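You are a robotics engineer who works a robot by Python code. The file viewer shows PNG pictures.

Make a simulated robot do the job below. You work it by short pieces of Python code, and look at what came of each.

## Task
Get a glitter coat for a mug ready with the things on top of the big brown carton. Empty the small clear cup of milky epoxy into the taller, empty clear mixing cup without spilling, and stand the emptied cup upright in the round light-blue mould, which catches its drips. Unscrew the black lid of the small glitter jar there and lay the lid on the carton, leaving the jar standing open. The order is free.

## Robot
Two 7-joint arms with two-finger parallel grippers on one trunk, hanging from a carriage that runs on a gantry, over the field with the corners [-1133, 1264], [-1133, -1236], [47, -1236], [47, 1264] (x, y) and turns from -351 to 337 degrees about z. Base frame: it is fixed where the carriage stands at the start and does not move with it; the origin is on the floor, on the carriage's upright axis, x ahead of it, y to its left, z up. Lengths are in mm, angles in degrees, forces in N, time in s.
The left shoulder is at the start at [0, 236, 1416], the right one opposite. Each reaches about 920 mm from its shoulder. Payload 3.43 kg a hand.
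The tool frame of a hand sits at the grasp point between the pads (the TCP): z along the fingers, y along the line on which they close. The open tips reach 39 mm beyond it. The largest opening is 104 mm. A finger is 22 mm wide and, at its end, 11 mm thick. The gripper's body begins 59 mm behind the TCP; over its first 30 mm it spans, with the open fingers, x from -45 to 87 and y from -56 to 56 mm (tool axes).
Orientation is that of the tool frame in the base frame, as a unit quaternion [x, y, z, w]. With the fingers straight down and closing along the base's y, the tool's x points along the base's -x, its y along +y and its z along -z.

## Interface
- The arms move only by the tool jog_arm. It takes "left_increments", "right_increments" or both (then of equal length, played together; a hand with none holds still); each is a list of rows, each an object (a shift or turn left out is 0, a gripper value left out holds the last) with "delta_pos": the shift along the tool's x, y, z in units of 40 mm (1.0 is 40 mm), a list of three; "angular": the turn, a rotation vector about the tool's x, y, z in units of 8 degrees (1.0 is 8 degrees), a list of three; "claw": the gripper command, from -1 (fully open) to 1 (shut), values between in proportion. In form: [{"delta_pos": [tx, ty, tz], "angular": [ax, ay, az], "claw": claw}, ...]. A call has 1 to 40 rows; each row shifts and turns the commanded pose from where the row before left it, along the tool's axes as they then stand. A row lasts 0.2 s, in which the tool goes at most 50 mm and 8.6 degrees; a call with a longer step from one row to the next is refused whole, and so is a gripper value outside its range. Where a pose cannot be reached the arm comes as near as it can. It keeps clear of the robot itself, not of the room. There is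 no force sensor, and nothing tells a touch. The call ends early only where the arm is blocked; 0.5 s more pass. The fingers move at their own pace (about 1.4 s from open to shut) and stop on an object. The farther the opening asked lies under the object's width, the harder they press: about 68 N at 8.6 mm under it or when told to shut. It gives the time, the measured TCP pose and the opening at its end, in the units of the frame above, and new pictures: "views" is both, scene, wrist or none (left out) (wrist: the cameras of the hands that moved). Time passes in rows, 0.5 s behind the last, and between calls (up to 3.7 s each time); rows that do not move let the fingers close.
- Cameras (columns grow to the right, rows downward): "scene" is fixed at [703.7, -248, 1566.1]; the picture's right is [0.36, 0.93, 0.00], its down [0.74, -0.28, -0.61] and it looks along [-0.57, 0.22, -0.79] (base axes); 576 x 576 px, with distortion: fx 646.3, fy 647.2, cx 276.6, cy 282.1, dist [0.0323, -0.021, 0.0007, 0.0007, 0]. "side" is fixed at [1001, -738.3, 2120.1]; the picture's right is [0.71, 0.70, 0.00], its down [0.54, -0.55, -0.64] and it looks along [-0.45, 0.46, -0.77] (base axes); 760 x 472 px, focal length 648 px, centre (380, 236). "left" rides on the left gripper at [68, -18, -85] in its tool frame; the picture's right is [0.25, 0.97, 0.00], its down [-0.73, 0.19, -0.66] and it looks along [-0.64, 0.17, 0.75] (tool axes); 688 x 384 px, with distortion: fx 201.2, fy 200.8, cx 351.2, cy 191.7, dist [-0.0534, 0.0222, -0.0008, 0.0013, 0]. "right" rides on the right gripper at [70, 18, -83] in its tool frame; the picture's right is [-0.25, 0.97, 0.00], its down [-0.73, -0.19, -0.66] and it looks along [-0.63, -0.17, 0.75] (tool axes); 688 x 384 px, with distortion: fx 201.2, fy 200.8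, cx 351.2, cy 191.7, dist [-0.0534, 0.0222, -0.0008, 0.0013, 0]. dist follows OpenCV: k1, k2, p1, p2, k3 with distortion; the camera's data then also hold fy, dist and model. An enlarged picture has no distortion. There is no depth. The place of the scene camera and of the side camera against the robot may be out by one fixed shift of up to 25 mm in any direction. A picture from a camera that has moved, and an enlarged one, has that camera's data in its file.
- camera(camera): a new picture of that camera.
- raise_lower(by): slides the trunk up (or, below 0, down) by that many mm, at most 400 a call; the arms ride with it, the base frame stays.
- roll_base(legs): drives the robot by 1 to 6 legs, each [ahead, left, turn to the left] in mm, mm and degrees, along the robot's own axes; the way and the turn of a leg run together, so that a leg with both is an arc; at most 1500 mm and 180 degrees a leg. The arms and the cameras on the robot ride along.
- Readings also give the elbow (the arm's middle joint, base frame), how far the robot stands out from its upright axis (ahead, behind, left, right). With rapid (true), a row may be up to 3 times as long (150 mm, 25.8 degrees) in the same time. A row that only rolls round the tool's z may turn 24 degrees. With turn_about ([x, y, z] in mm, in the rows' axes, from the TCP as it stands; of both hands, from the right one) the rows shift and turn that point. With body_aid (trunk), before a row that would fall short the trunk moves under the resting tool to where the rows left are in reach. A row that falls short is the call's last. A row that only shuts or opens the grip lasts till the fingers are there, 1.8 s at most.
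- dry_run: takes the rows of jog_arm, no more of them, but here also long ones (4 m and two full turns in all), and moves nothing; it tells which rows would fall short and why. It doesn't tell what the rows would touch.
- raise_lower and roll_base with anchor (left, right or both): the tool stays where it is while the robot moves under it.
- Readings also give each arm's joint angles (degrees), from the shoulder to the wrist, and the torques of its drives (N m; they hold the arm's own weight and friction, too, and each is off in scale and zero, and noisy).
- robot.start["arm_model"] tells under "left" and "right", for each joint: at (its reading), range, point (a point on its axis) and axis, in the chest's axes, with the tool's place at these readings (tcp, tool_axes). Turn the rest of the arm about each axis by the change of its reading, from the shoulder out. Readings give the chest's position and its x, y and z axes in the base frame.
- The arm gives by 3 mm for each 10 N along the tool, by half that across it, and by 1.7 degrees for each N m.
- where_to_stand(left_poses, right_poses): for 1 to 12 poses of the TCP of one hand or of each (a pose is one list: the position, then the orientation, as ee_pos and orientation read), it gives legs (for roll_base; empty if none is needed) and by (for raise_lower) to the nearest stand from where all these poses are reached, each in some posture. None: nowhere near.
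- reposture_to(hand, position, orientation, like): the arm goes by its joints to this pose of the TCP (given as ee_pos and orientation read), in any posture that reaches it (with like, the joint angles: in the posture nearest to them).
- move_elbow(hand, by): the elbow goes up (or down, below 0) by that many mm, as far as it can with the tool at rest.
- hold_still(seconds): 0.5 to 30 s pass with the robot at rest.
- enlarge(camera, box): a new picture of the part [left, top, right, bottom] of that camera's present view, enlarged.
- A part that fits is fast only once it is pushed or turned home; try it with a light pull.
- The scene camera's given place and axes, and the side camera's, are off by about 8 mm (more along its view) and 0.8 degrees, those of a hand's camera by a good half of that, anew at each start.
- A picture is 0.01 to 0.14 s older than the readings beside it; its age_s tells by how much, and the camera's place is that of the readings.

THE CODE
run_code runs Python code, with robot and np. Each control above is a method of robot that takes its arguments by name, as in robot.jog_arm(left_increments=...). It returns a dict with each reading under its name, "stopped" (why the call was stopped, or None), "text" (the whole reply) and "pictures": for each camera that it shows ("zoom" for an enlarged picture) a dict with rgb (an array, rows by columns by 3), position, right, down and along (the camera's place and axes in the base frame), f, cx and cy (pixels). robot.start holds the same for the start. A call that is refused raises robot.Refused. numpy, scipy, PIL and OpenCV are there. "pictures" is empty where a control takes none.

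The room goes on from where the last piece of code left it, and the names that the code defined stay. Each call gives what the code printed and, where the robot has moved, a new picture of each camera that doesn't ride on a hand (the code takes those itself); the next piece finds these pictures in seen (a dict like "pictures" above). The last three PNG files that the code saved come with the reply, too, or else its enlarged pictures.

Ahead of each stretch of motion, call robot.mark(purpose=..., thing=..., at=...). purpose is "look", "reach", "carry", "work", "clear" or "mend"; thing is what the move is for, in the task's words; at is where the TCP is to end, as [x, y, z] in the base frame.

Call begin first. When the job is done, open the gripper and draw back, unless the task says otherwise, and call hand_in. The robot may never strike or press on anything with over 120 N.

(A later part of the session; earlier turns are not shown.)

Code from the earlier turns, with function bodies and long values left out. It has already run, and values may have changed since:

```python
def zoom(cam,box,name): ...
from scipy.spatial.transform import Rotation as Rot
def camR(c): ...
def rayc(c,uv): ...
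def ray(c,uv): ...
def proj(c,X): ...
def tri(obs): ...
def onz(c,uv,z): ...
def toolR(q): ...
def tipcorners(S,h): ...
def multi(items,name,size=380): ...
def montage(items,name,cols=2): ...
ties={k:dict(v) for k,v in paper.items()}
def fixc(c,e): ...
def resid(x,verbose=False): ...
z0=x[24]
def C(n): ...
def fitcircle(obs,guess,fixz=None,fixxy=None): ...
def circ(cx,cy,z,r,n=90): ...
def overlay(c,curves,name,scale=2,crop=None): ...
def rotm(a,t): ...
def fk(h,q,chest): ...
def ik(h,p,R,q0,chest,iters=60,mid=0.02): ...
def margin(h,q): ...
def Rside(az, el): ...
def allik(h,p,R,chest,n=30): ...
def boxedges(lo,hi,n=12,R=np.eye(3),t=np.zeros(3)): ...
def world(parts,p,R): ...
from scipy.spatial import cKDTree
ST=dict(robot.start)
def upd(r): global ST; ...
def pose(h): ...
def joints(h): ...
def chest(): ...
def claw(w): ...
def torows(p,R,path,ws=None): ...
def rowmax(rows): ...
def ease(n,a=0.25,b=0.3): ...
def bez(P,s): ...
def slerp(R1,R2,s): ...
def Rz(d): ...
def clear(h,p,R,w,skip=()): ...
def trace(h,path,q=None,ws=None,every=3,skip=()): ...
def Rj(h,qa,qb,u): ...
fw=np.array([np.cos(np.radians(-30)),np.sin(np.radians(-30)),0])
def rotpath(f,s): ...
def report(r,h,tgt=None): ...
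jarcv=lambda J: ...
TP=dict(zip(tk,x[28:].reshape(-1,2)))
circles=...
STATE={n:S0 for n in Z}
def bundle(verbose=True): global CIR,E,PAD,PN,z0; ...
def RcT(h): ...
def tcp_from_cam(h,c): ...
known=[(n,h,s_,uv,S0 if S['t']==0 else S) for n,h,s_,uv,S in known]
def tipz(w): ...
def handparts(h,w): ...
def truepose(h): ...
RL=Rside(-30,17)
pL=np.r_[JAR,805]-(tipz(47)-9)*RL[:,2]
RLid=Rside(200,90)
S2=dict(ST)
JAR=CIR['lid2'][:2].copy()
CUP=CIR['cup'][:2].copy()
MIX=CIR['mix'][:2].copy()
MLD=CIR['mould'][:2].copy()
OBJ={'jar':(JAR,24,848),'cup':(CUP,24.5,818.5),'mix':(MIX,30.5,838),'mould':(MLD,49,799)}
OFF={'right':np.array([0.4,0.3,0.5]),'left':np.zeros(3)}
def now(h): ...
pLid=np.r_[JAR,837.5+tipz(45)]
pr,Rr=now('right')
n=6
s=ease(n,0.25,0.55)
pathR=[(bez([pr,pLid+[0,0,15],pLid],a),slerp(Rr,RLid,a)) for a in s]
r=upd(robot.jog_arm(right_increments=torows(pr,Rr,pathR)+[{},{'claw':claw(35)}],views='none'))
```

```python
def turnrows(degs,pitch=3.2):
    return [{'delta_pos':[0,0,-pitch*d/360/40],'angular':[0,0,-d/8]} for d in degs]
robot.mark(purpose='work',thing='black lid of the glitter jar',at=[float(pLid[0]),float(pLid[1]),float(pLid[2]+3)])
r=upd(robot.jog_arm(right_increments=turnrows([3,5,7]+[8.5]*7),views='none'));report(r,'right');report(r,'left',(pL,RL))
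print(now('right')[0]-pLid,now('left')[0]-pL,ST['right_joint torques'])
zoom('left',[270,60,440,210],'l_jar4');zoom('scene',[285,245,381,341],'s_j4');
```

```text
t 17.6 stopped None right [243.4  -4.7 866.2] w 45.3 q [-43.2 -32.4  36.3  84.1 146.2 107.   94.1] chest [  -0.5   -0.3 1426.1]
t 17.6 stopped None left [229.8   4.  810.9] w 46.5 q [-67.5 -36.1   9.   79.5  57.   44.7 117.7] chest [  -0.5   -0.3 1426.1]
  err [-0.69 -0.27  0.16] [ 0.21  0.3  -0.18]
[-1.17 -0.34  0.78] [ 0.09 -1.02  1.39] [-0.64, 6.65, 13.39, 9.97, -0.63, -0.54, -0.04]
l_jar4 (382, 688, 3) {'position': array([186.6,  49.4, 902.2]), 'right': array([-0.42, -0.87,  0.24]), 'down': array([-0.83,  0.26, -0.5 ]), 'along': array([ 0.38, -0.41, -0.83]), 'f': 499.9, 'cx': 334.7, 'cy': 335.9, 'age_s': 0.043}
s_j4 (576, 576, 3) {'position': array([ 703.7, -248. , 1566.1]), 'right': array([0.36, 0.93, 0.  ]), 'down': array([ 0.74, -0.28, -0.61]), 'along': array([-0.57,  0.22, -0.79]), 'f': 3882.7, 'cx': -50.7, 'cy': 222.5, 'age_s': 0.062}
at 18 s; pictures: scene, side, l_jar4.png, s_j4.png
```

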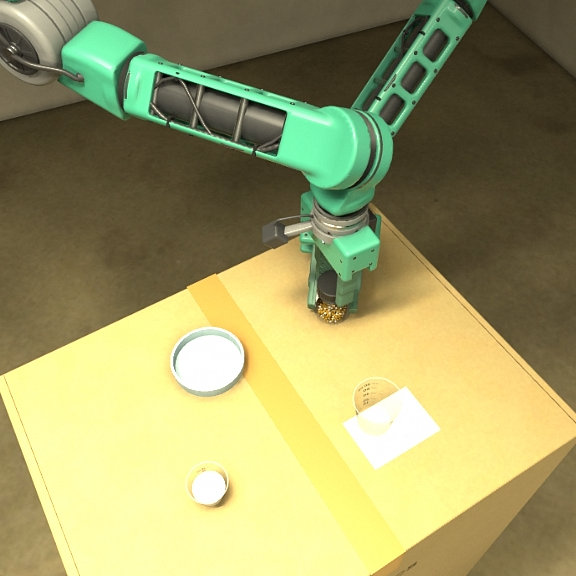

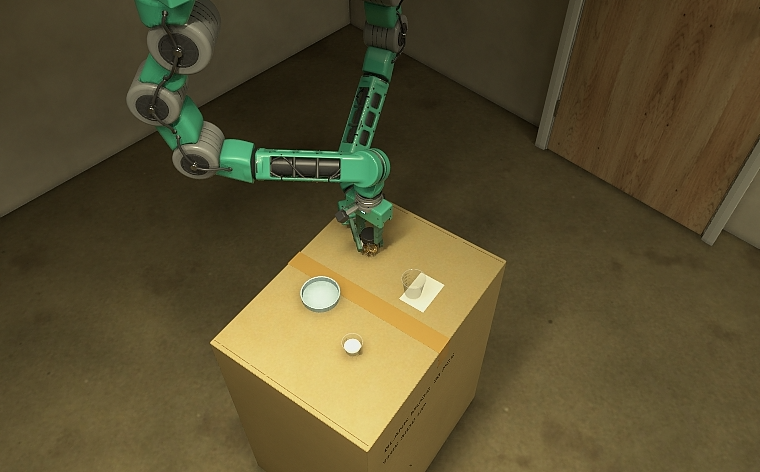

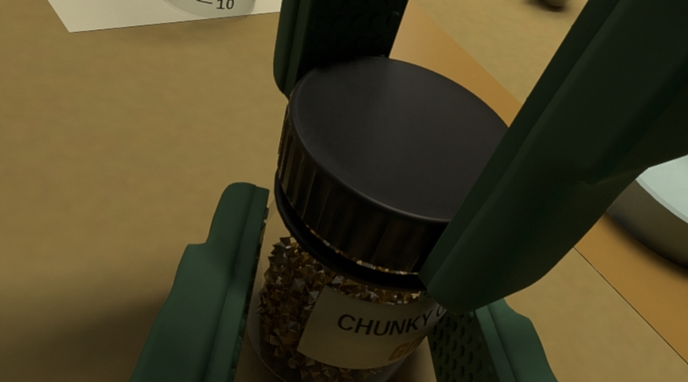

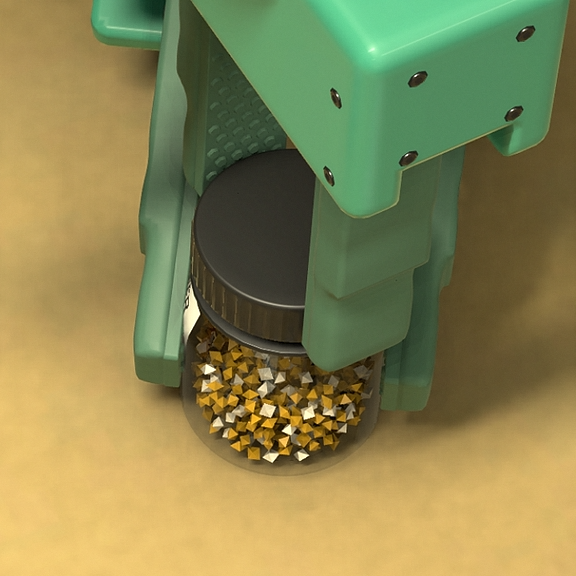

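```python
rows=turnrows([4,7]+[8.5]*27+[7,5,3])
print(robot.dry_run(right_increments=rows)['text'])
r=upd(robot.jog_arm(right_increments=rows,views='none'));report(r,'right');report(r,'left',(pL,RL))
print(now('right')[0]-pLid,now('left')[0]-pL,ST['right_joint torques'],ST['left_joint torques'])
zoom('left',[270,60,440,210],'l_jar5');zoom('scene',[285,245,381,341],'s_j5');zoom('side',[335,190,405,270],'d_j5');
```

```text
every row is in reach
t 24.6 stopped None right [245.3  -4.  869.5] w 45.3 q [ -43.4  -41.9   55.6   70.1  148.8  101.1 -158.2] chest [  -0.9   -0.7 1429.7]
t 24.6 stopped None left [229.6   4.1 810.9] w 46.5 q [-67.6 -34.1   6.1  80.1  56.2  45.1 118.3] chest [  -0.9   -0.7 1429.7]
  err [-0.89 -0.17  0.16] [ 0.15  0.05 -0.17]
[-1.62 -0.09  2.93] [-0.82  0.24  0.91] [-1.32, 6.89, 14.62, 9.38, -0.2, -0.09, 0.14] [-0.67, -1.4, 5.24, 8.22, -0.69, 0.25, -0.14]
l_jar5 (382, 688, 3) {'position': array([185.5,  50.7, 901.6]), 'right': array([-0.42, -0.87,  0.24]), 'down': array([-0.82,  0.26, -0.5 ]), 'along': array([ 0.38, -0.41, -0.83]), 'f': 499.9, 'cx': 334.7, 'cy': 335.9, 'age_s': 0.022}
s_j5 (576, 576, 3) {'position': array([ 703.7, -248. , 1566.1]), 'right': array([0.36, 0.93, 0.  ]), 'down': array([ 0.74, -0.28, -0.61]), 'along': array([-0.57,  0.22, -0.79]), 'f': 3882.7, 'cx': -50.7, 'cy': 222.5, 'age_s': 0.041}
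d_j5 (472, 760, 3) {'position': array([1001. , -738.3, 2120.1]), 'right': array([0.71, 0.7 , 0.  ]), 'down': array([ 0.54, -0.55, -0.64]), 'along': array([-0.45,  0.46, -0.77]), 'f': 3825.6, 'cx': 439.0, 'cy': 271.4, 'age_s': 0.037}
at 25 s; pictures: scene, side, l_jar5.png, s_j5.png, d_j5.png
```

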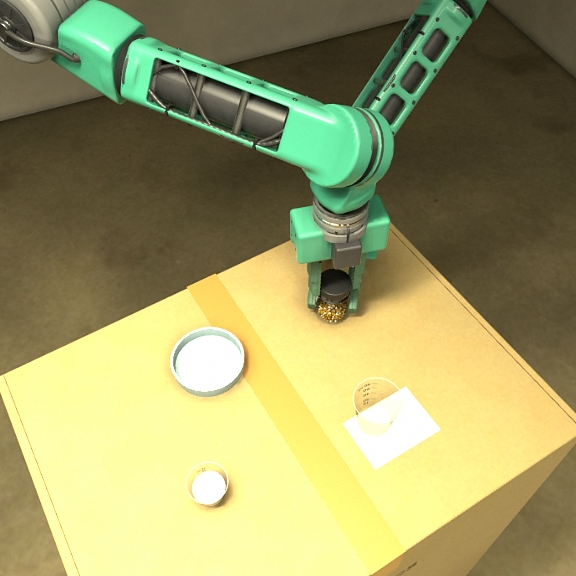

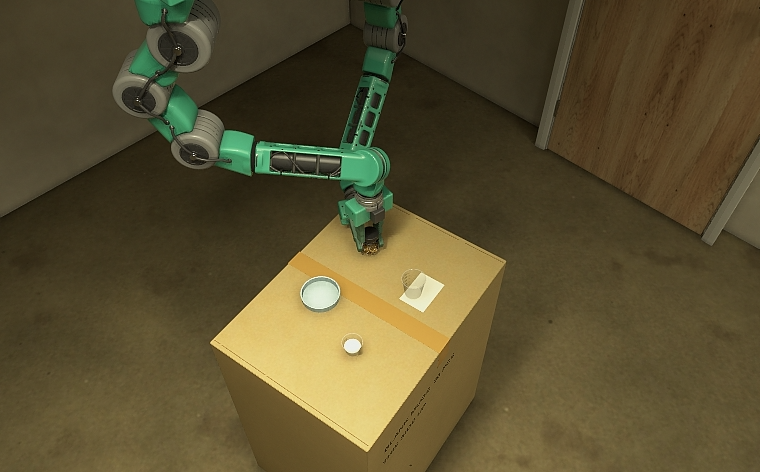

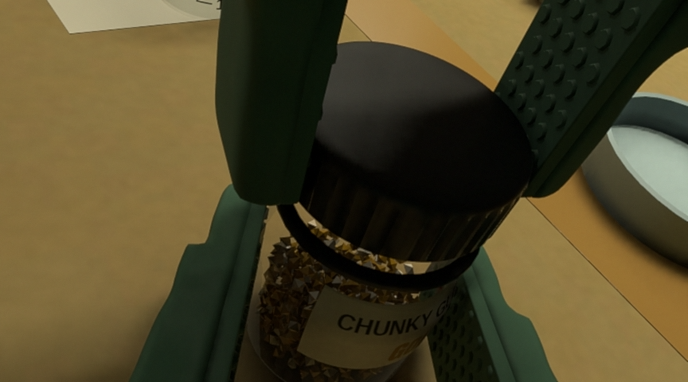

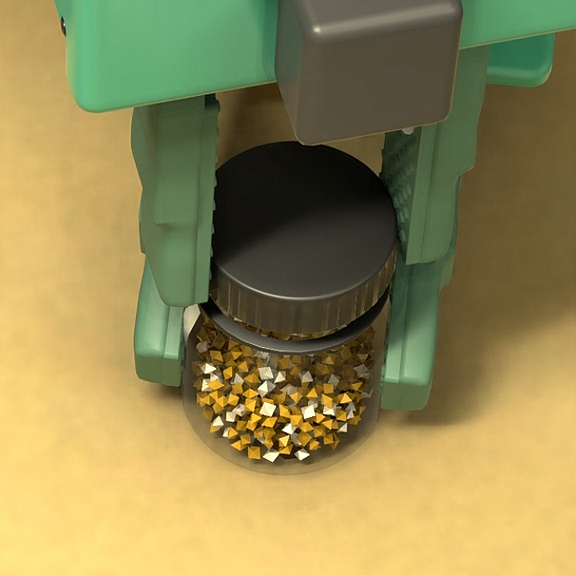

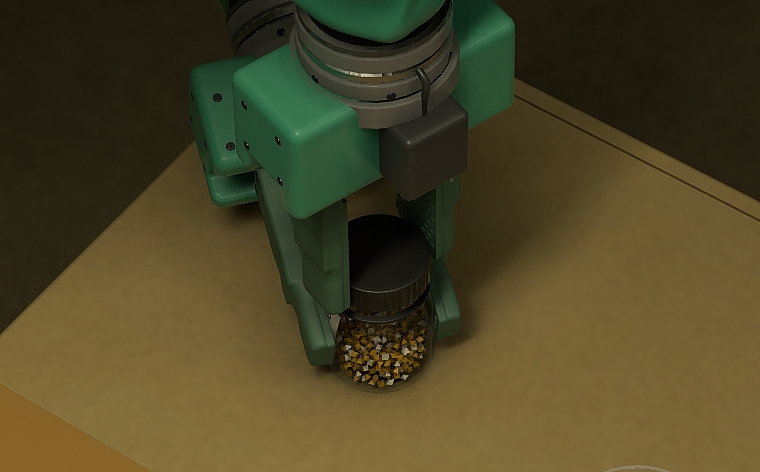

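```python
a_r=now('right')[0];a_l=now('left')[0]
robot.mark(purpose='work',thing='black lid of the glitter jar',at=[float(a_r[0]),float(a_r[1]),float(a_r[2]+4)])
r=upd(robot.jog_arm(right_increments=[{'delta_pos':[0,0,-2/40]}]*2,views='none'));report(r,'right');report(r,'left',(pL,RL))
print(now('right')[0]-a_r,now('left')[0]-a_l,ST['right_joint torques'],ST['left_joint torques'])
zoom('left',[270,60,440,210],'l_jar6');zoom('scene',[285,245,381,341],'s_j6');
```

```text
t 25.7 stopped None right [245.2  -4.2 872.2] w 45.3 q [ -43.3  -42.    55.9   70.3  148.5  101.7 -158.4] chest [  -0.9   -0.7 1429.7]
t 25.7 stopped None left [229.6   4.3 810.9] w 46.5 q [-67.6 -34.2   6.1  80.1  56.2  45.2 118.3] chest [  -0.9   -0.7 1429.7]
  err [-0.89  0.03  0.16] [ 0.15  0.05 -0.17]
[1.51 1.21 4.44] [-0.01  0.23 -0.02] [-1.23, 6.06, 14.78, 10.19, -0.15, -0.19, 0.09] [-1.24, -1.57, 5.77, 7.74, -0.66, 0.25, -0.19]
l_jar6 (382, 688, 3) {'position': array([185.5,  50.9, 901.6]), 'right': array([-0.42, -0.87,  0.24]), 'down': array([-0.82,  0.26, -0.5 ]), 'along': array([ 0.38, -0.41, -0.83]), 'f': 499.9, 'cx': 334.7, 'cy': 335.9, 'age_s': 0.031}
s_j6 (576, 576, 3) {'position': array([ 703.7, -248. , 1566.1]), 'right': array([0.36, 0.93, 0.  ]), 'down': array([ 0.74, -0.28, -0.61]), 'along': array([-0.57,  0.22, -0.79]), 'f': 3882.7, 'cx': -50.7, 'cy': 222.5, 'age_s': 0.083}
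at 26 s; pictures: scene, side, l_jar6.png, s_j6.png
```

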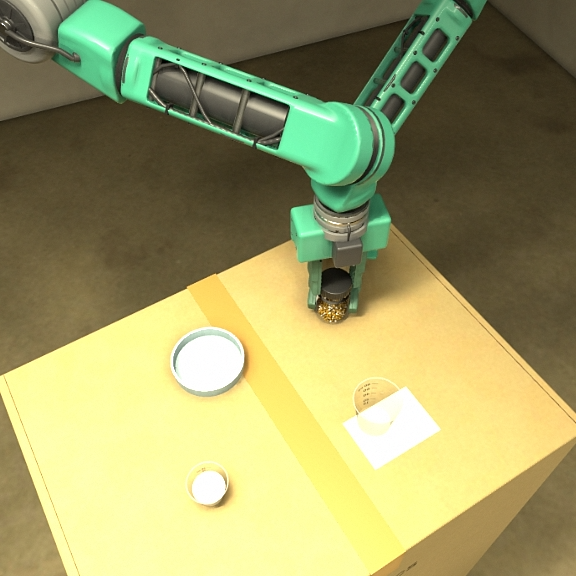

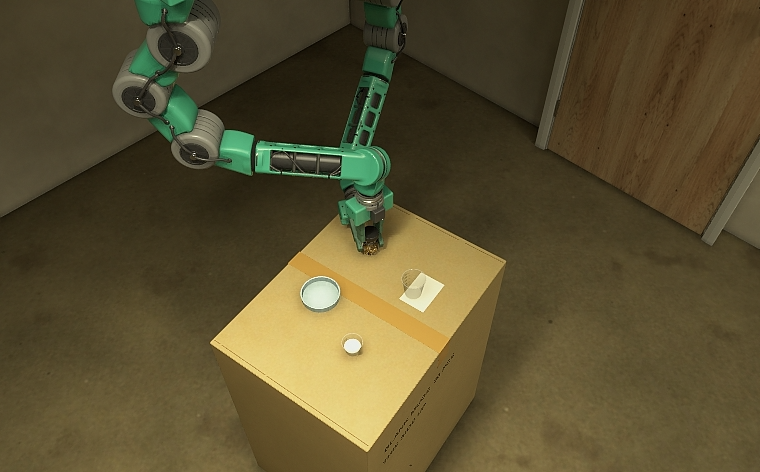

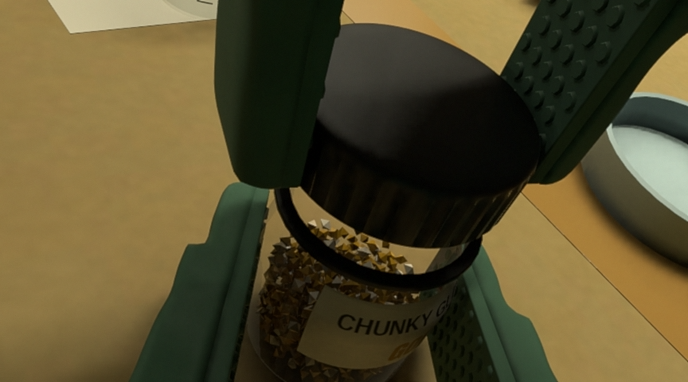

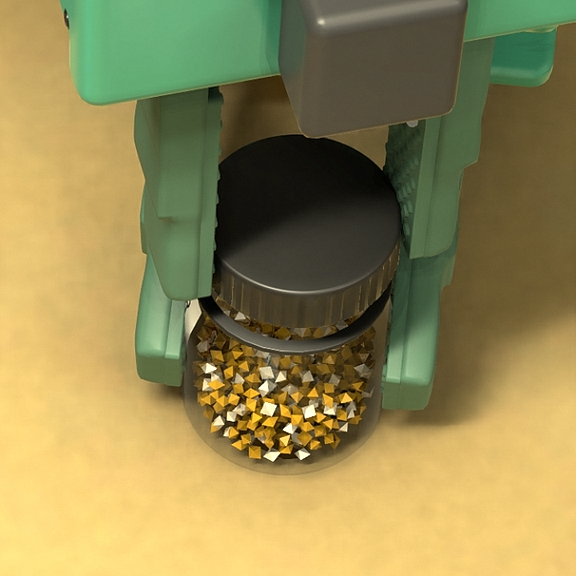

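```python
pr,Rr=now('right');print(pr)
lt,e=fitcircle({'s_j6':[(306,134),(310,293),(260,283),(370,273)],'l_jar6':[(380,24),(470,53),(460,197),(370,163)]},[246,-4,855,22.2]);print('lid top',lt,e)
for zz in (842,843,844,845):
    print(zz,[np.hypot(*(onz(C(n),uv,zz)[:2]-lt[:2])).round(1) for n,uv in[('s_j6',(305,326)),('l_jar6',(425,247)),('l_jar6',(350,226))]])
overlay(C('l_jar6'),[circ(*lt[:2],lt[2],22.3),circ(*lt[:2],lt[2]-12.3,22.7)],'o1',2)
spot=np.array([325,62.])
RS=Rside(110,90);pS=np.r_[spot,811.3]
n=16;s=ease(n,0.25,0.4)
ctrl=[pr,pr+[0,0,55],np.r_[spot,pr[2]+45],pS+[0,0,45],pS]
sr=np.clip((s-0.2)/0.65,0,1)
pathR=[(bez(ctrl,a),slerp(Rr,RS,b*b*(3-2*b))) for a,b in zip(s,sr)]
trace('right',pathR,ws=[45]*n,every=1)
print(rowmax(torows(pr,Rr,pathR)))
```

```text
[245.43  -3.88 873.13]
lid top [244.51  -3.78 853.63  22.41] 0.6682625647118279
842 [np.float64(23.0), np.float64(23.0), np.float64(23.5)]
843 [np.float64(23.8), np.float64(23.9), np.float64(24.6)]
844 [np.float64(24.5), np.float64(24.9), np.float64(25.6)]
845 [np.float64(25.2), np.float64(25.8), np.float64(26.6)]
0 [245.  -4. 876.] [ -43.  -38.   48.   77.  147.  105. -160.] err 0.0 0.0 {'top': 67, 'jar': -1, 'cup': 248, 'mix': 132, 'mould': 117}
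1 [246.  -3. 882.] [ -43.  -36.   43.   81.  146.  108. -161.] err 0.0 0.0 {'top': 74, 'jar': 6, 'cup': 249, 'mix': 132, 'mould': 120}
2 [250.  -0. 892.] [ -43.  -34.   41.   83.  144.  111. -163.] err 0.0 0.0 {'top': 84, 'jar': 16, 'cup': 251, 'mix': 130, 'mould': 127}
3 [258.   7. 901.] [ -43.  -32.   42.   82.  143.  113. -164.] err 0.0 0.0 {'top': 93, 'jar': 25, 'cup': 253, 'mix': 126, 'mould': 137}
4 [270.  16. 906.] [ -43.  -29.   42.   80.  143.  114. -162.] err 0.0 0.0 {'top': 97, 'jar': 29, 'cup': 256, 'mix': 118, 'mould': 149}
5 [283.  27. 905.] [ -43.  -25.   41.   77.  143.  114. -155.] err 0.0 0.0 {'top': 97, 'jar': 29, 'cup': 260, 'mix': 110, 'mould': 158}
6 [296.  38. 899.] [ -43.  -21.   39.   75.  143.  113. -143.] err 0.0 0.0 {'top': 91, 'jar': 24, 'cup': 265, 'mix': 101, 'mould': 166}
7 [306.  47. 889.] [ -43.  -17.   36.   72.  144.  111. -129.] err 0.0 0.0 {'top': 81, 'jar': 25, 'cup': 272, 'mix': 90, 'mould': 173}
8 [315.  54. 876.] [ -43.  -13.   33.   70.  145.  109. -116.] err 0.0 0.0 {'top': 68, 'jar': 33, 'cup': 277, 'mix': 81, 'mould': 179}
9 [320.  58. 860.] [ -43.  -10.   29.   68.  147.  106. -106.] err 0.0 0.0 {'top': 52, 'jar': 37, 'cup': 274, 'mix': 76, 'mould': 184}
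10 [323.  61. 846.] [ -43.   -7.   25.   67.  148.  103. -100.] err 0.0 0.0 {'top': 37, 'jar': 39, 'cup': 270, 'mix': 73, 'mould': 187}
11 [325.  62. 833.] [-43.  -5.  22.  66. 149. 101. -99.] err 0.0 0.0 {'top': 25, 'jar': 40, 'cup': 267, 'mix': 73, 'mould': 187}
12 [325.  62. 823.] [-43.  -4.  21.  65. 150.  99. -98.] err 0.0 0.0 {'top': 15, 'jar': 40, 'cup': 264, 'mix': 72, 'mould': 187}
13 [325.  62. 817.] [-43.  -3.  20.  64. 150.  98. -97.] err 0.0 0.0 {'top': 8, 'jar': 34, 'cup': 262, 'mix': 67, 'mould': 184}
14 [325.  62. 813.] [-43.  -2.  20.  64. 151.  97. -97.] err 0.0 0.0 {'top': 4, 'jar': 31, 'cup': 261, 'mix': 65, 'mould': 182}
15 [325.  62. 811.] [-43.  -2.  19.  64. 151.  97. -97.] err 0.0 0.0 {'top': 3, 'jar': 30, 'cup': 261, 'mix': 64, 'mould': 182}
(np.float64(17.251672931083903), np.float64(12.741662884322619))
at 26 s; pictures: o1.png
```

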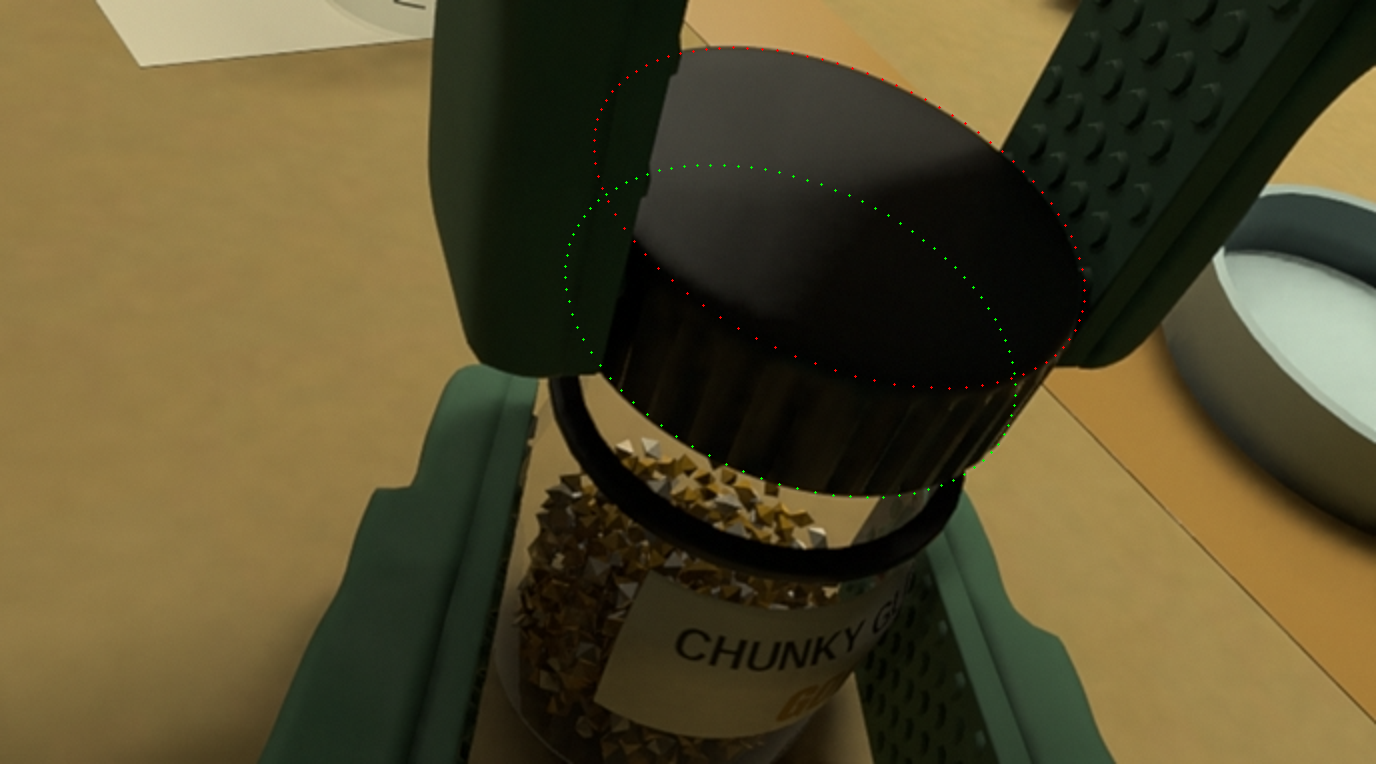

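```python
pS=np.r_[spot,811.5];RS=Rside(112,90)
n=17;s=ease(n,0.25,0.42)
ctrl=[pr,pr+[0,0,55],np.r_[spot,pr[2]+45],pS+[0,0,45],pS]
sr=np.r_[0,0,ease(11,0.25,0.3),np.ones(4)]
pathR=[(bez(ctrl,a),slerp(Rr,RS,b)) for a,b in zip(s,sr)]
rows=torows(pr,Rr,pathR);print(rowmax(rows))
XL=np.vstack(list(world(handparts('left',46.5),*now('left')).values()));T=cKDTree(XL)
print([round(min(T.query(v)[0].min() for v in world(handparts('right',45),p,R).values())) for p,R in pathR])
t=robot.dry_run(right_increments=rows)['text'];print(t)
if t.startswith('every row is in reach'):
    robot.mark(purpose='carry',thing='black lid of the glitter jar',at=[float(v) for v in pS])
    r=upd(robot.jog_arm(right_increments=rows,views='none'));report(r,'right',(pS,RS));print(now('right')[0]-pS,ST['right_joint torques'])
    zoom('left',[180,40,440,210],'l_7');zoom('scene',[300,260,440,400],'s_7');
```

```text
(np.float64(16.502237511665943), np.float64(7.29519887580341))
[22, 28, 37, 46, 54, 58, 55, 48, 41, 36, 31, 31, 32, 29, 28, 28, 28]
every row is in reach
t 29.4 stopped None right [325.2  62.2 812.1] w 45.3 q [-42.6 -10.   38.   49.4 152.4  92.5 -97.2] chest [  -0.9   -0.7 1429.7]
  err [0.2 0.2 0.6] [-0.   -0.    0.17]
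[-0.32  1.2   0.8 ] [-0.72, 12.57, 15.04, 8.84, 0.02, -0.07, 0.15]
l_7 (382, 688, 3) {'position': array([185.2,  50.7, 901.6]), 'right': array([-0.42, -0.87,  0.24]), 'down': array([-0.82,  0.26, -0.5 ]), 'along': array([ 0.38, -0.41, -0.83]), 'f': 436.8, 'cx': 437.7, 'cy': 340.6, 'age_s': 0.024}
s_7 (576, 576, 3) {'position': array([ 703.7, -248. , 1566.1]), 'right': array([0.36, 0.93, 0.  ]), 'down': array([ 0.74, -0.28, -0.61]), 'along': array([-0.57,  0.22, -0.79]), 'f': 2665.8, 'cx': -96.4, 'cy': 91.0, 'age_s': 0.076}
at 29 s; pictures: scene, side, l_7.png, s_7.png
```

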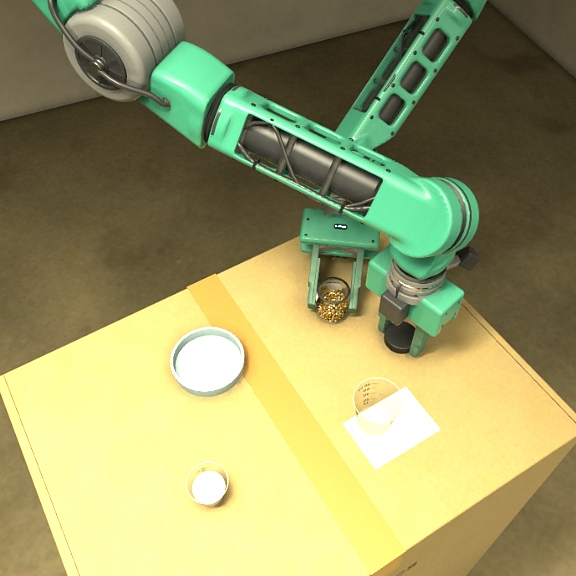

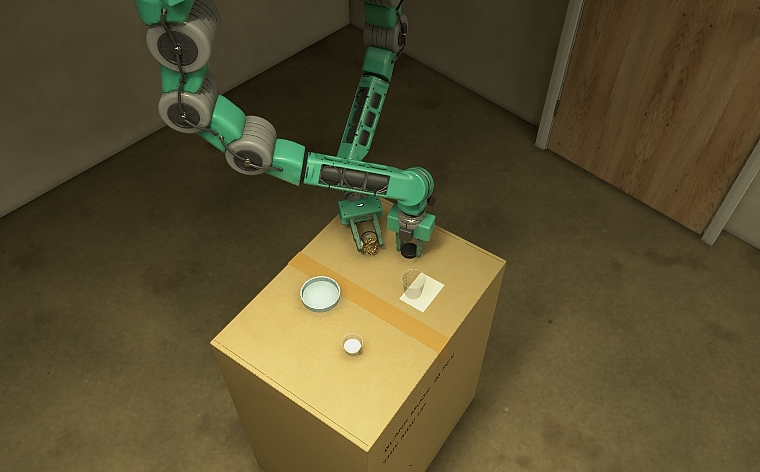

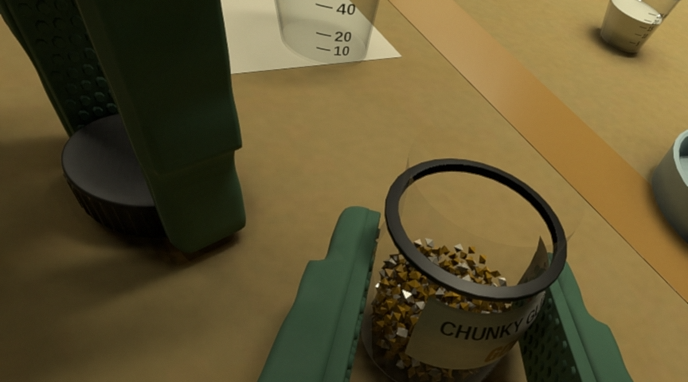

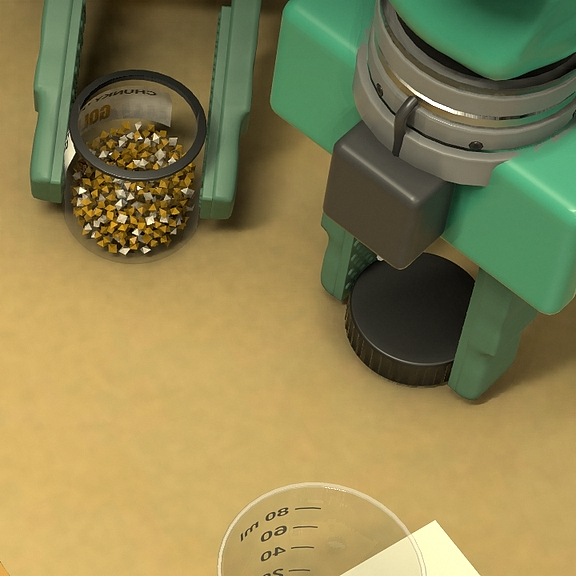

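```python
AZ,EL=60,30
RC=Rside(AZ,EL);GZ=21.0;ZC=799.3
pC=np.r_[CUP,ZC]-GZ*RC[:,2]
fwc=np.array([np.cos(np.radians(AZ)),np.sin(np.radians(AZ)),0])
qC,_,_=ik('right',pC,RC,[30,-11,23,56,88,-94,99],chest());print(qC,clear('right',pC,RC,66))
pl,Rl=now('left')
pLend=pl-50*fw+[5,20,125]
for up in ([335,30,910],[345,-40,940],[350,-100,950]):
    up=np.array(up,float)
    qa,_,_=ik('right',up,Rside(90,90),joints('right'),chest())
    preC=pC-60*fwc+[0,0,110]
    qb,_,_=ik('right',preC,RC,qC,chest());print('qa',qa,'qb',qb,preC)
    T=cKDTree(np.vstack(list(world(handparts('left',66),pLend,Rl).values())))
    for u in np.linspace(0,1,11):
        p,R,_,_=fk('right',qa+(qb-qa)*u,chest());d=(preC-up)/np.linalg.norm(preC-up);off=np.linalg.norm(np.cross(p-up,d))
        print('  ',p.round(),round(off),R[:,2],clear('right',p,R,66),round(min(T.query(v)[0].min() for v in world(handparts('right',66),p,R).values())))
print(ik('left',pLend,Rl,joints('left'),chest()),clear('left',pLend,Rl,66))
```

```text
[ 29.6   -6.39  19.45  50.21  90.05 -91.51  93.79] {'top': 4, 'jar': 230, 'cup': 9, 'mix': 155, 'mould': 74}
qa [-38.46 -17.82  41.94  68.68 142.65 113.53 -88.89] qb [  38.71  -25.1    43.58   59.55   95.2  -111.49  111.61] [ 387.69 -312.73  919.8 ]
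   [335.  30. 910.] 0 [ 0. -0. -1.] {'top': 98, 'jar': 41, 'cup': 251, 'mix': 48, 'mould': 183} 52
   [440. -38. 915.] 93 [ 0.35 -0.09 -0.93] {'top': 89, 'jar': 137, 'cup': 185, 'mix': 31, 'mould': 179} 144
   [ 523. -107.  943.] 168 [ 0.64 -0.16 -0.75] {'top': 109, 'jar': 210, 'cup': 157, 'mix': 100, 'mould': 217} 209
   [ 580. -168.  985.] 223 [ 0.84 -0.19 -0.51] {'top': 150, 'jar': 252, 'cup': 176, 'mix': 172, 'mould': 248} 221
   [ 611. -213. 1026.] 260 [ 0.95 -0.14 -0.27] {'top': 197, 'jar': 261, 'cup': 193, 'mix': 218, 'mould': 252} 244
   [ 620. -241. 1056.] 277 [ 1.   -0.02 -0.09] {'top': 225, 'jar': 282, 'cup': 200, 'mix': 248, 'mould': 237} 273
   [ 609. -255. 1065.] 270 [0.99 0.17 0.  ] {'top': 230, 'jar': 312, 'cup': 198, 'mix': 271, 'mould': 232} 308
   [ 580. -263. 1051.] 238 [ 0.93  0.37 -0.02] {'top': 220, 'jar': 349, 'cup': 185, 'mix': 275, 'mould': 241} 350
   [ 534. -272. 1017.] 180 [ 0.82  0.56 -0.14] {'top': 197, 'jar': 345, 'cup': 160, 'mix': 252, 'mould': 236} 361
   [ 470. -288.  969.] 99 [ 0.66  0.69 -0.31] {'top': 156, 'jar': 309, 'cup': 118, 'mix': 217, 'mould': 195} 344
   [ 388. -313.  920.] 0 [ 0.43  0.75 -0.5 ] {'top': 114, 'jar': 268, 'cup': 86, 'mix': 225, 'mould': 123} 307
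qa [ -29.63  -25.42   44.76   78.01  138.93  120.29 -101.43] qb [  38.71  -25.1    43.58   59.55   95.2  -111.49  111.61] [ 387.69 -312.73  919.8 ]
   [345. -40. 940.] 0 [ 0. -0. -1.] {'top': 128, 'jar': 70, 'cup': 195, 'mix': 70, 'mould': 147} 99
   [ 437. -116.  942.] 80 [ 0.33 -0.15 -0.93] {'top': 116, 'jar': 169, 'cup': 128, 'mix': 72, 'mould': 150} 188
   [ 511. -187.  968.] 147 [ 0.6  -0.28 -0.75] {'top': 135, 'jar': 247, 'cup': 116, 'mix': 155, 'mould': 214} 242
   [ 562. -244. 1008.] 202 [ 0.8  -0.33 -0.5 ] {'top': 173, 'jar': 283, 'cup': 172, 'mix': 218, 'mould': 253} 249
   [ 593. -281. 1048.] 244 [ 0.93 -0.28 -0.26] {'top': 217, 'jar': 288, 'cup': 200, 'mix': 260, 'mould': 267} 268
   [ 603. -297. 1075.] 266 [ 0.99 -0.14 -0.07] {'top': 241, 'jar': 304, 'cup': 211, 'mix': 280, 'mould': 251} 293
   [ 597. -299. 1081.] 264 [1.   0.07 0.02] {'top': 242, 'jar': 329, 'cup': 210, 'mix': 298, 'mould': 245} 322
   [ 573. -293. 1062.] 235 [ 0.95  0.3  -0.01] {'top': 228, 'jar': 362, 'cup': 195, 'mix': 298, 'mould': 251} 358
   [ 531. -290. 1023.] 178 [ 0.85  0.51 -0.13] {'top': 202, 'jar': 355, 'cup': 167, 'mix': 270, 'mould': 244} 369
   [ 469. -296.  972.] 98 [ 0.68  0.67 -0.31] {'top': 158, 'jar': 315, 'cup': 120, 'mix': 225, 'mould': 199} 348
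   [ 388. -313.  920.] 0 [ 0.43  0.75 -0.5 ] {'top': 114, 'jar': 268, 'cup': 86, 'mix': 225, 'mould': 123} 307
qa [ -21.29  -29.58   44.75   83.8   137.47  122.8  -111.23] qb [  38.71  -25.1    43.58   59.55   95.2  -111.49  111.61] [ 387.69 -312.73  919.8 ]
   [ 350. -100.  950.] 0 [ 0. -0. -1.] {'top': 138, 'jar': 106, 'cup': 151, 'mix': 88, 'mould': 127} 133
   [ 430. -180.  951.] 67 [ 0.31 -0.2  -0.93] {'top': 125, 'jar': 205, 'cup': 97, 'mix': 129, 'mould': 139} 216
   [ 496. -252.  977.] 127 [ 0.56 -0.36 -0.74] {'top': 143, 'jar': 273, 'cup': 110, 'mix': 200, 'mould': 214} 266
   [ 543. -306. 1016.] 183 [ 0.76 -0.42 -0.5 ] {'top': 181, 'jar': 304, 'cup': 175, 'mix': 252, 'mould': 257} 271
   [ 573. -336. 1055.] 228 [ 0.89 -0.38 -0.25] {'top': 223, 'jar': 307, 'cup': 207, 'mix': 287, 'mould': 272} 287
   [ 587. -343. 1081.] 255 [ 0.97 -0.23 -0.07] {'top': 246, 'jar': 321, 'cup': 219, 'mix': 303, 'mould': 257} 308
   [ 585. -334. 1085.] 256 [ 1.   -0.    0.02] {'top': 245, 'jar': 342, 'cup': 217, 'mix': 318, 'mould': 251} 333
   [ 565. -319. 1066.] 229 [ 0.97  0.25 -0.01] {'top': 230, 'jar': 371, 'cup': 202, 'mix': 312, 'mould': 257} 366
   [ 527. -305. 1025.] 175 [ 0.87  0.48 -0.13] {'top': 203, 'jar': 362, 'cup': 170, 'mix': 281, 'mould': 247} 376
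   [ 467. -302.  973.] 96 [ 0.69  0.65 -0.31] {'top': 158, 'jar': 319, 'cup': 120, 'mix': 231, 'mould': 201} 351
   [ 388. -313.  920.] 0 [ 0.43  0.75 -0.5 ] {'top': 114, 'jar': 268, 'cup': 86, 'mix': 225, 'mould': 123} 307
(array([-79.84, -51.9 ,  -1.65, 116.66,  74.23,  54.56,  96.41]), np.float64(0.0023031213172632087), np.float64(0.00019747010045229342)) {'top': 134, 'jar': 73, 'cup': 328, 'mix': 191, 'mould': 194}
at 29 s; pictures: none, as the robot has not moved
```

```python
pr,Rr=now('right');pl,Rl=now('left')
up=np.array([345,-55,965.]);Rup=Rside(55,90)
n=14;s=ease(n,0.3,0.35)
sr=np.r_[0,0,0,ease(n-3,0.25,0.3)]
pathR=[(pr,Rr)]*3+[(bez([pr,pr+[0,0,70],np.r_[pr[:2]+[5,-20],950],up],a),slerp(Rr,Rup,b)) for a,b in zip(s,sr)]
wsR=[56]*6+[66]*(n-3)
pathL=[(pl,Rl)]*4+[(bez([pl,pl-45*fw+[0,0,20],pLend-[0,10,70],pLend],a),Rl) for a in ease(n-1,0.35,0.35)]
wsL=[68]*len(pathL)
OBJ['lid']=(spot,23,792.5)
trace('right',pathR,ws=wsR,every=2);trace('left',pathL,ws=wsL,every=2)
print([round(cKDTree(np.vstack(list(world(handparts('left',68),*a).values()))).query(np.vstack(list(world(handparts('right',66),*b).values())))[0].min()) for a,b in zip(pathL,pathR)])
rowsR=torows(pr,Rr,pathR,wsR);rowsL=torows(pl,Rl,pathL,wsL);print(rowmax(rowsR),rowmax(rowsL))
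t=robot.dry_run(left_increments=rowsL,right_increments=rowsR)['text'];print(t)
```

```text
0 [325.  63. 812.] [-43.  -8.  33.  53. 152.  94. -98.] err 0.0 0.0 {'top': 2, 'jar': 31, 'cup': 262, 'mix': 65, 'mould': 182, 'lid': 5}
2 [325.  63. 812.] [-43.  -5.  26.  59. 151.  95. -98.] err 0.0 0.0 {'top': 2, 'jar': 31, 'cup': 262, 'mix': 65, 'mould': 182, 'lid': 5}
4 [325.  63. 823.] [ -43.   -5.   23.   63.  150.   98. -100.] err 0.0 0.0 {'top': 13, 'jar': 36, 'cup': 264, 'mix': 72, 'mould': 184, 'lid': 5}
6 [325.  60. 854.] [ -42.   -7.   24.   69.  147.  105. -102.] err 0.0 0.0 {'top': 42, 'jar': 30, 'cup': 272, 'mix': 71, 'mould': 182, 'lid': 31}
8 [328.  49. 894.] [-41. -10.  28.  75. 143. 113. -97.] err 0.0 0.0 {'top': 82, 'jar': 33, 'cup': 275, 'mix': 58, 'mould': 187, 'lid': 70}
10 [332.  26. 928.] [-38. -14.  31.  80. 139. 121. -89.] err 0.0 0.0 {'top': 116, 'jar': 54, 'cup': 250, 'mix': 63, 'mould': 190, 'lid': 104}
12 [338. -11. 953.] [-34. -18.  33.  86. 135. 127. -83.] err 0.0 0.0 {'top': 141, 'jar': 76, 'cup': 217, 'mix': 83, 'mould': 184, 'lid': 132}
14 [343. -43. 963.] [-29. -20.  34.  89. 134. 129. -76.] err 0.0 0.0 {'top': 151, 'jar': 90, 'cup': 190, 'mix': 93, 'mould': 174, 'lid': 147}
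16 [345. -55. 965.] [-28. -21.  34.  90. 133. 130. -74.] err 0.0 0.0 {'top': 153, 'jar': 95, 'cup': 181, 'mix': 98, 'mould': 169, 'lid': 153}
0 [229.   5. 812.] [-67. -33.   3.  82.  56.  45. 118.] err 0.0 0.0 {'top': 9, 'jar': 10, 'cup': 247, 'mix': 114, 'mould': 96, 'lid': 35}
2 [229.   5. 812.] [-67. -33.   3.  82.  56.  45. 118.] err 0.0 0.0 {'top': 9, 'jar': 10, 'cup': 247, 'mix': 114, 'mould': 96, 'lid': 35}
4 [228.   5. 812.] [-68. -33.   3.  83.  57.  45. 118.] err 0.0 0.0 {'top': 9, 'jar': 10, 'cup': 249, 'mix': 115, 'mould': 97, 'lid': 36}
6 [217.  12. 819.] [-71. -35.   2.  86.  59.  48. 115.] err 0.0 0.0 {'top': 16, 'jar': 9, 'cup': 261, 'mix': 128, 'mould': 107, 'lid': 44}
8 [203.  23. 836.] [-76. -38.   1.  92.  64.  52. 110.] err 0.0 0.0 {'top': 33, 'jar': 11, 'cup': 280, 'mix': 146, 'mould': 125, 'lid': 59}
10 [194.  34. 863.] [-80. -43.  -0.  99.  68.  55. 106.] err 0.0 0.0 {'top': 60, 'jar': 19, 'cup': 296, 'mix': 160, 'mould': 144, 'lid': 79}
12 [191.  43. 897.] [-80. -47.  -1. 108.  71.  55. 101.] err 0.0 0.0 {'top': 94, 'jar': 37, 'cup': 311, 'mix': 175, 'mould': 166, 'lid': 106}
14 [191.  48. 926.] [-80. -51.  -2. 114.  73.  55.  98.] err 0.0 0.0 {'top': 123, 'jar': 63, 'cup': 323, 'mix': 186, 'mould': 185, 'lid': 131}
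16 [191.  50. 937.] [-80. -52.  -2. 117.  74.  55.  96.] err 0.0 0.0 {'top': 134, 'jar': 73, 'cup': 327, 'mix': 191, 'mould': 193, 'lid': 140}
[9, 9, 9, 9, 9, 14, 18, 27, 37, 47, 56, 66, 78, 90, 101, 105, 106]
(np.float64(22.22608649933342), np.float64(7.177288105542136)) (np.float64(18.614329864583233), np.float64(0.0))
every row is in reach
at 29 s; pictures: scene, side
```

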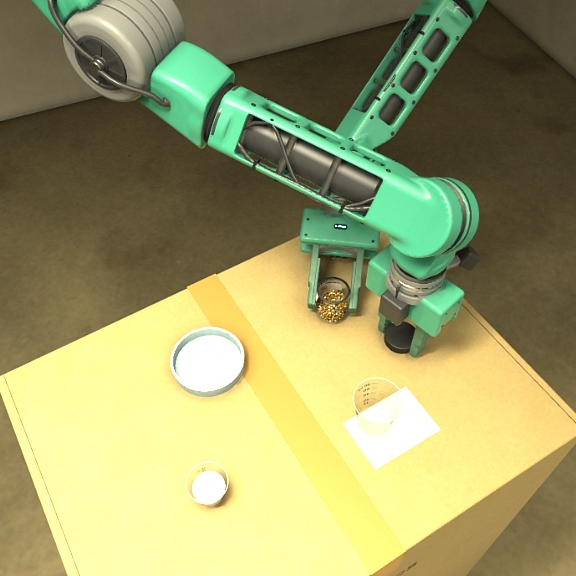

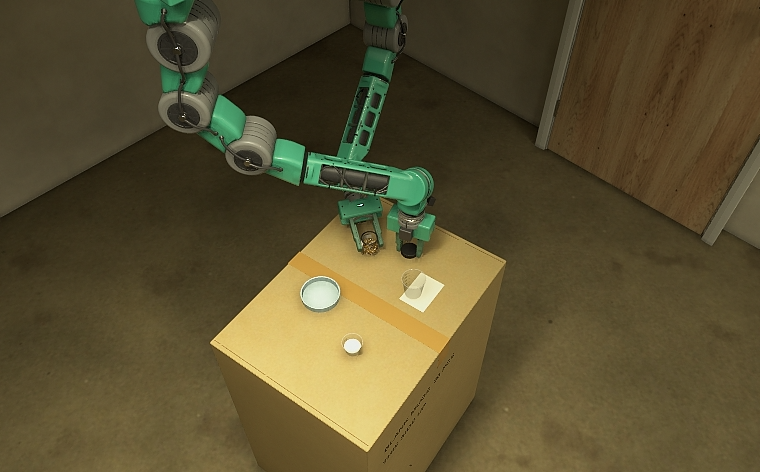

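```python
pathR=[(pr,Rr)]+pathR+[pathR[-1]]*1;wsR=[56]*7+[66]*(len(pathR)-7)
pathL=[(pl,Rl)]*6+pathL[4:];wsL=[None]*2+[66]*(len(pathL)-2)
print(len(pathR),len(pathL))
robot.mark(purpose='clear',thing='black lid and glitter jar',at=[float(v) for v in up])
r=upd(robot.jog_arm(left_increments=torows(pl,Rl,pathL,wsL),right_increments=torows(pr,Rr,pathR,wsR),views='none'));report(r,'right',(up,Rup));report(r,'left',(pLend,Rl))
zoom('scene',[295,255,435,395],'s_8');zoom('left',[220,60,480,230],'l_8');
```

```text
19 19
t 34.9 stopped None right [346.1 -56.5 963.1] w 66.3 q [-27.5 -33.7  57.8  74.1 138.3 121.5 -69.2] chest [  -0.5   -0.8 1428.9]
  err [ 1.1 -1.5 -1.9] [-0.    0.   -0.08]
t 34.9 stopped None left [190.9  48.6 935.1] w 66.9 q [-80.6 -58.6  11.5 109.4  73.6  55.4  97.2] chest [  -0.5   -0.8 1428.9]
  err [-0.2  -0.95 -1.54] [-0.04 -0.07 -0.05]
s_8 (576, 576, 3) {'position': array([ 703.7, -248. , 1566.1]), 'right': array([0.36, 0.93, 0.  ]), 'down': array([ 0.74, -0.28, -0.61]), 'along': array([-0.57,  0.22, -0.79]), 'f': 2665.8, 'cx': -75.8, 'cy': 111.7, 'age_s': 0.057}
l_8 (382, 688, 3) {'position': array([ 146.5,   96.3, 1026.4]), 'right': array([-0.42, -0.87,  0.24]), 'down': array([-0.82,  0.26, -0.5 ]), 'along': array([ 0.38, -0.41, -0.83]), 'f': 438.4, 'cx': 347.7, 'cy': 296.4, 'age_s': 0.039}
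at 35 s; pictures: scene, side, s_8.png, l_8.png
```

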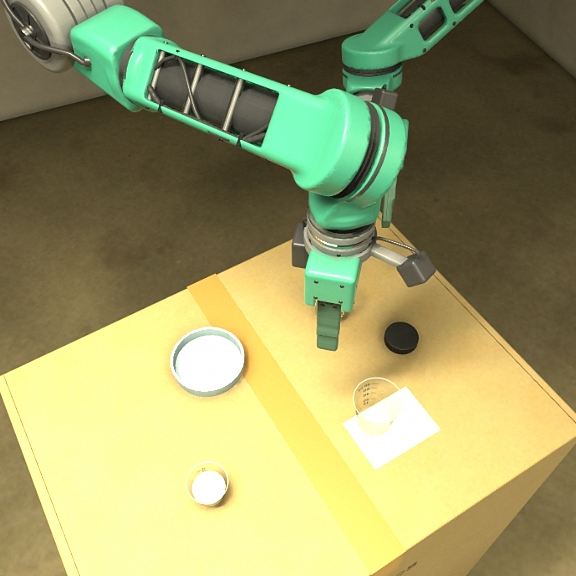

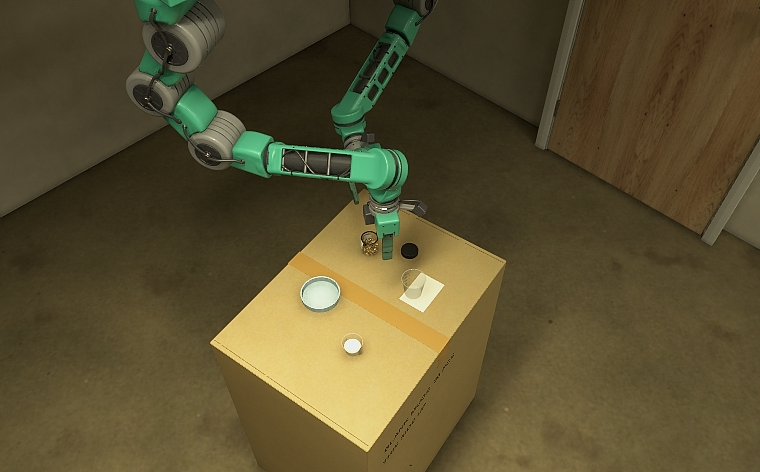

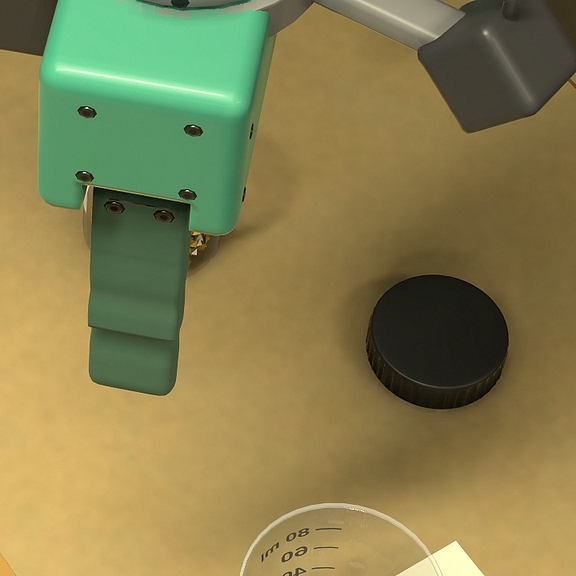

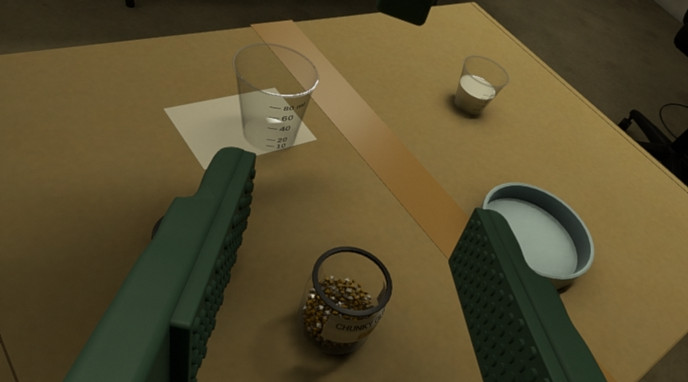

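```python
H=37.8
g=np.mgrid[-24:24:0.5,-24:24:0.5,1:H:0.5].reshape(3,-1).T+0.25
rin=lambda z:14.3+(23.3-14.3)*z/H
g=g[np.hypot(g[:,0],g[:,1])<rin(g[:,2])]
print('V0',(g[:,2]<20.7).sum()*.125e-3,'full',len(g)*.125e-3)
for th in range(30,85,5):
    t=np.radians(th);hh=-np.sin(t)*(g[:,0]-23.3)+np.cos(t)*(g[:,2]-H);print(th,round((hh<0).sum()*.125e-3,1),end=' | ')
print()
PSI=30
Rct=Rside(0,EL);pct=np.array([0,0,ZC-780])-GZ*Rct[:,2]   # tool in cup frame
def cuppts():return np.vstack([circ(0,0,z,15+(24.4-15)*z/H,36) for z in np.linspace(0,H,8)])
def pourpose(th,az,h,back=5,Rct=None,pct=None):
    Rct=globals()['Rct'] if Rct is None else Rct;pct=globals()['pct'] if pct is None else pct
    pd=np.array([np.cos(np.radians(PSI)),np.sin(np.radians(PSI)),0]);nn=np.cross([0,0,1],pd)
    Rt=rotm(nn,np.radians(th));z=Rt@Rct[:,2];yaw=az-np.degrees(np.arctan2(z[1],z[0]))
    Rc=Rz(yaw)@Rt;pw=Rz(yaw)@pd
    lip=np.r_[MIX,837.3+h]-back*pw;oc=lip-Rc@(24*pd+[0,0,H])
    return oc+Rc@pct,Rc@Rct,oc,Rc,pw
def cupclear(oc,Rc):
    X=cuppts()@Rc.T+oc;dr=np.hypot(*(X[:,:2]-MIX).T)-30;return np.hypot(dr,X[:,2]-837.3).min()
q=qC
for th,az,h,b in[(0,60,50,30),(15,62,44,16),(30,64,35,9),(40,64,28,7),(50,62,22,6),(60,60,18,6),(70,58,15,6),(80,56,13,5),(90,54,12,4),(105,52,12,3),(120,50,13,2)]:
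    p,R,oc,Rc,pw=pourpose(th,az,h,b);q,ep,er=ik('right',p,R,q,chest())
    print(th,p.round(),'el',round(np.degrees(np.arcsin(-R[2,2]))),'pdir',round(np.degrees(np.arctan2(pw[1],pw[0]))),q.round(),round(ep,1),'cup',round(cupclear(oc,Rc)),clear('right',p,R,44,('cup',)))
for az in(30,45,60):
    R=Rside(az,EL);p=np.r_[MLD,ZC+3]-GZ*R[:,2];print(az,ik('right',p,R,qC,chest()))
```

```text
V0 17.523500000000002 full 42.462
30 23.2 | 35 20.1 | 40 16.8 | 45 13.2 | 50 10.0 | 55 7.1 | 60 4.6 | 65 2.6 | 70 1.1 | 75 0.1 | 80 0.0 | 
0 [407. -95. 879.] el 30 pdir 90 [  3. -25.  22.  78.  83. -70. 109.] 0.0 cup 15 {'top': 76, 'jar': 126, 'mix': 24, 'mould': 91, 'lid': 132}
15 [415. -82. 884.] el 43 pdir 98 [ -3. -23.  22.  83.  66. -74. 116.] 0.0 cup 11 {'top': 73, 'jar': 129, 'mix': 18, 'mould': 118, 'lid': 130}
30 [425. -73. 885.] el 54 pdir 111 [ -8. -19.  24.  81.  55. -80. 114.] 0.0 cup 9 {'top': 68, 'jar': 134, 'mix': 15, 'mould': 131, 'lid': 127}
40 [432. -66. 885.] el 60 pdir 124 [-11. -16.  24.  80.  49. -84. 107.] 0.0 cup 9 {'top': 66, 'jar': 138, 'mix': 12, 'mould': 140, 'lid': 129}
50 [439. -57. 885.] el 64 pdir 139 [-14. -13.  23.  79.  45. -86.  94.] 0.0 cup 9 {'top': 64, 'jar': 144, 'mix': 10, 'mould': 152, 'lid': 133}
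60 [443. -46. 886.] el 64 pdir 158 [-15. -11.  22.  79.  43. -85.  74.] 0.0 cup 10 {'top': 66, 'jar': 152, 'mix': 9, 'mould': 159, 'lid': 138}
70 [442. -37. 887.] el 61 pdir 174 [-16. -12.  20.  81.  43. -81.  54.] 0.0 cup 12 {'top': 66, 'jar': 131, 'mix': 8, 'mould': 158, 'lid': 138}
80 [437. -32. 888.] el 56 pdir -174 [-16. -14.  18.  84.  45. -74.  35.] 0.0 cup 14 {'top': 66, 'jar': 113, 'mix': 8, 'mould': 155, 'lid': 130}
90 [430. -31. 889.] el 49 pdir -167 [-15. -17.  15.  88.  48. -66.  17.] 0.0 cup 18 {'top': 67, 'jar': 98, 'mix': 9, 'mould': 148, 'lid': 124}
105 [420. -34. 890.] el 37 pdir -161 [-12. -20.  11.  91.  60. -53. -12.] 0.0 cup 22 {'top': 70, 'jar': 76, 'mix': 12, 'mould': 113, 'lid': 119}
120 [410. -38. 889.] el 24 pdir -158 [-10. -22.   7.  89.  84. -45. -46.] 0.0 cup 23 {'top': 74, 'jar': 59, 'mix': 16, 'mould': 80, 'lid': 115}
30 (array([ 34.92, -42.11,   0.55,  97.29,  92.44, -63.47,  84.54]), np.float64(3.3972934960186297e-07), np.float64(8.942966576064095e-08))
45 (array([ 40.92, -37.05,   4.89,  91.75,  90.05, -85.7 ,  89.54]), np.float64(3.3023425856771203e-07), np.float64(1.0151957903795126e-07))
60 (array([  40.04,  -32.49,   11.76,   83.08,   90.53, -101.68,   92.79]), np.float64(2.75050659042063e-07), np.float64(1.160002095566984e-07))
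at 35 s; pictures: none, as the robot has not moved
```

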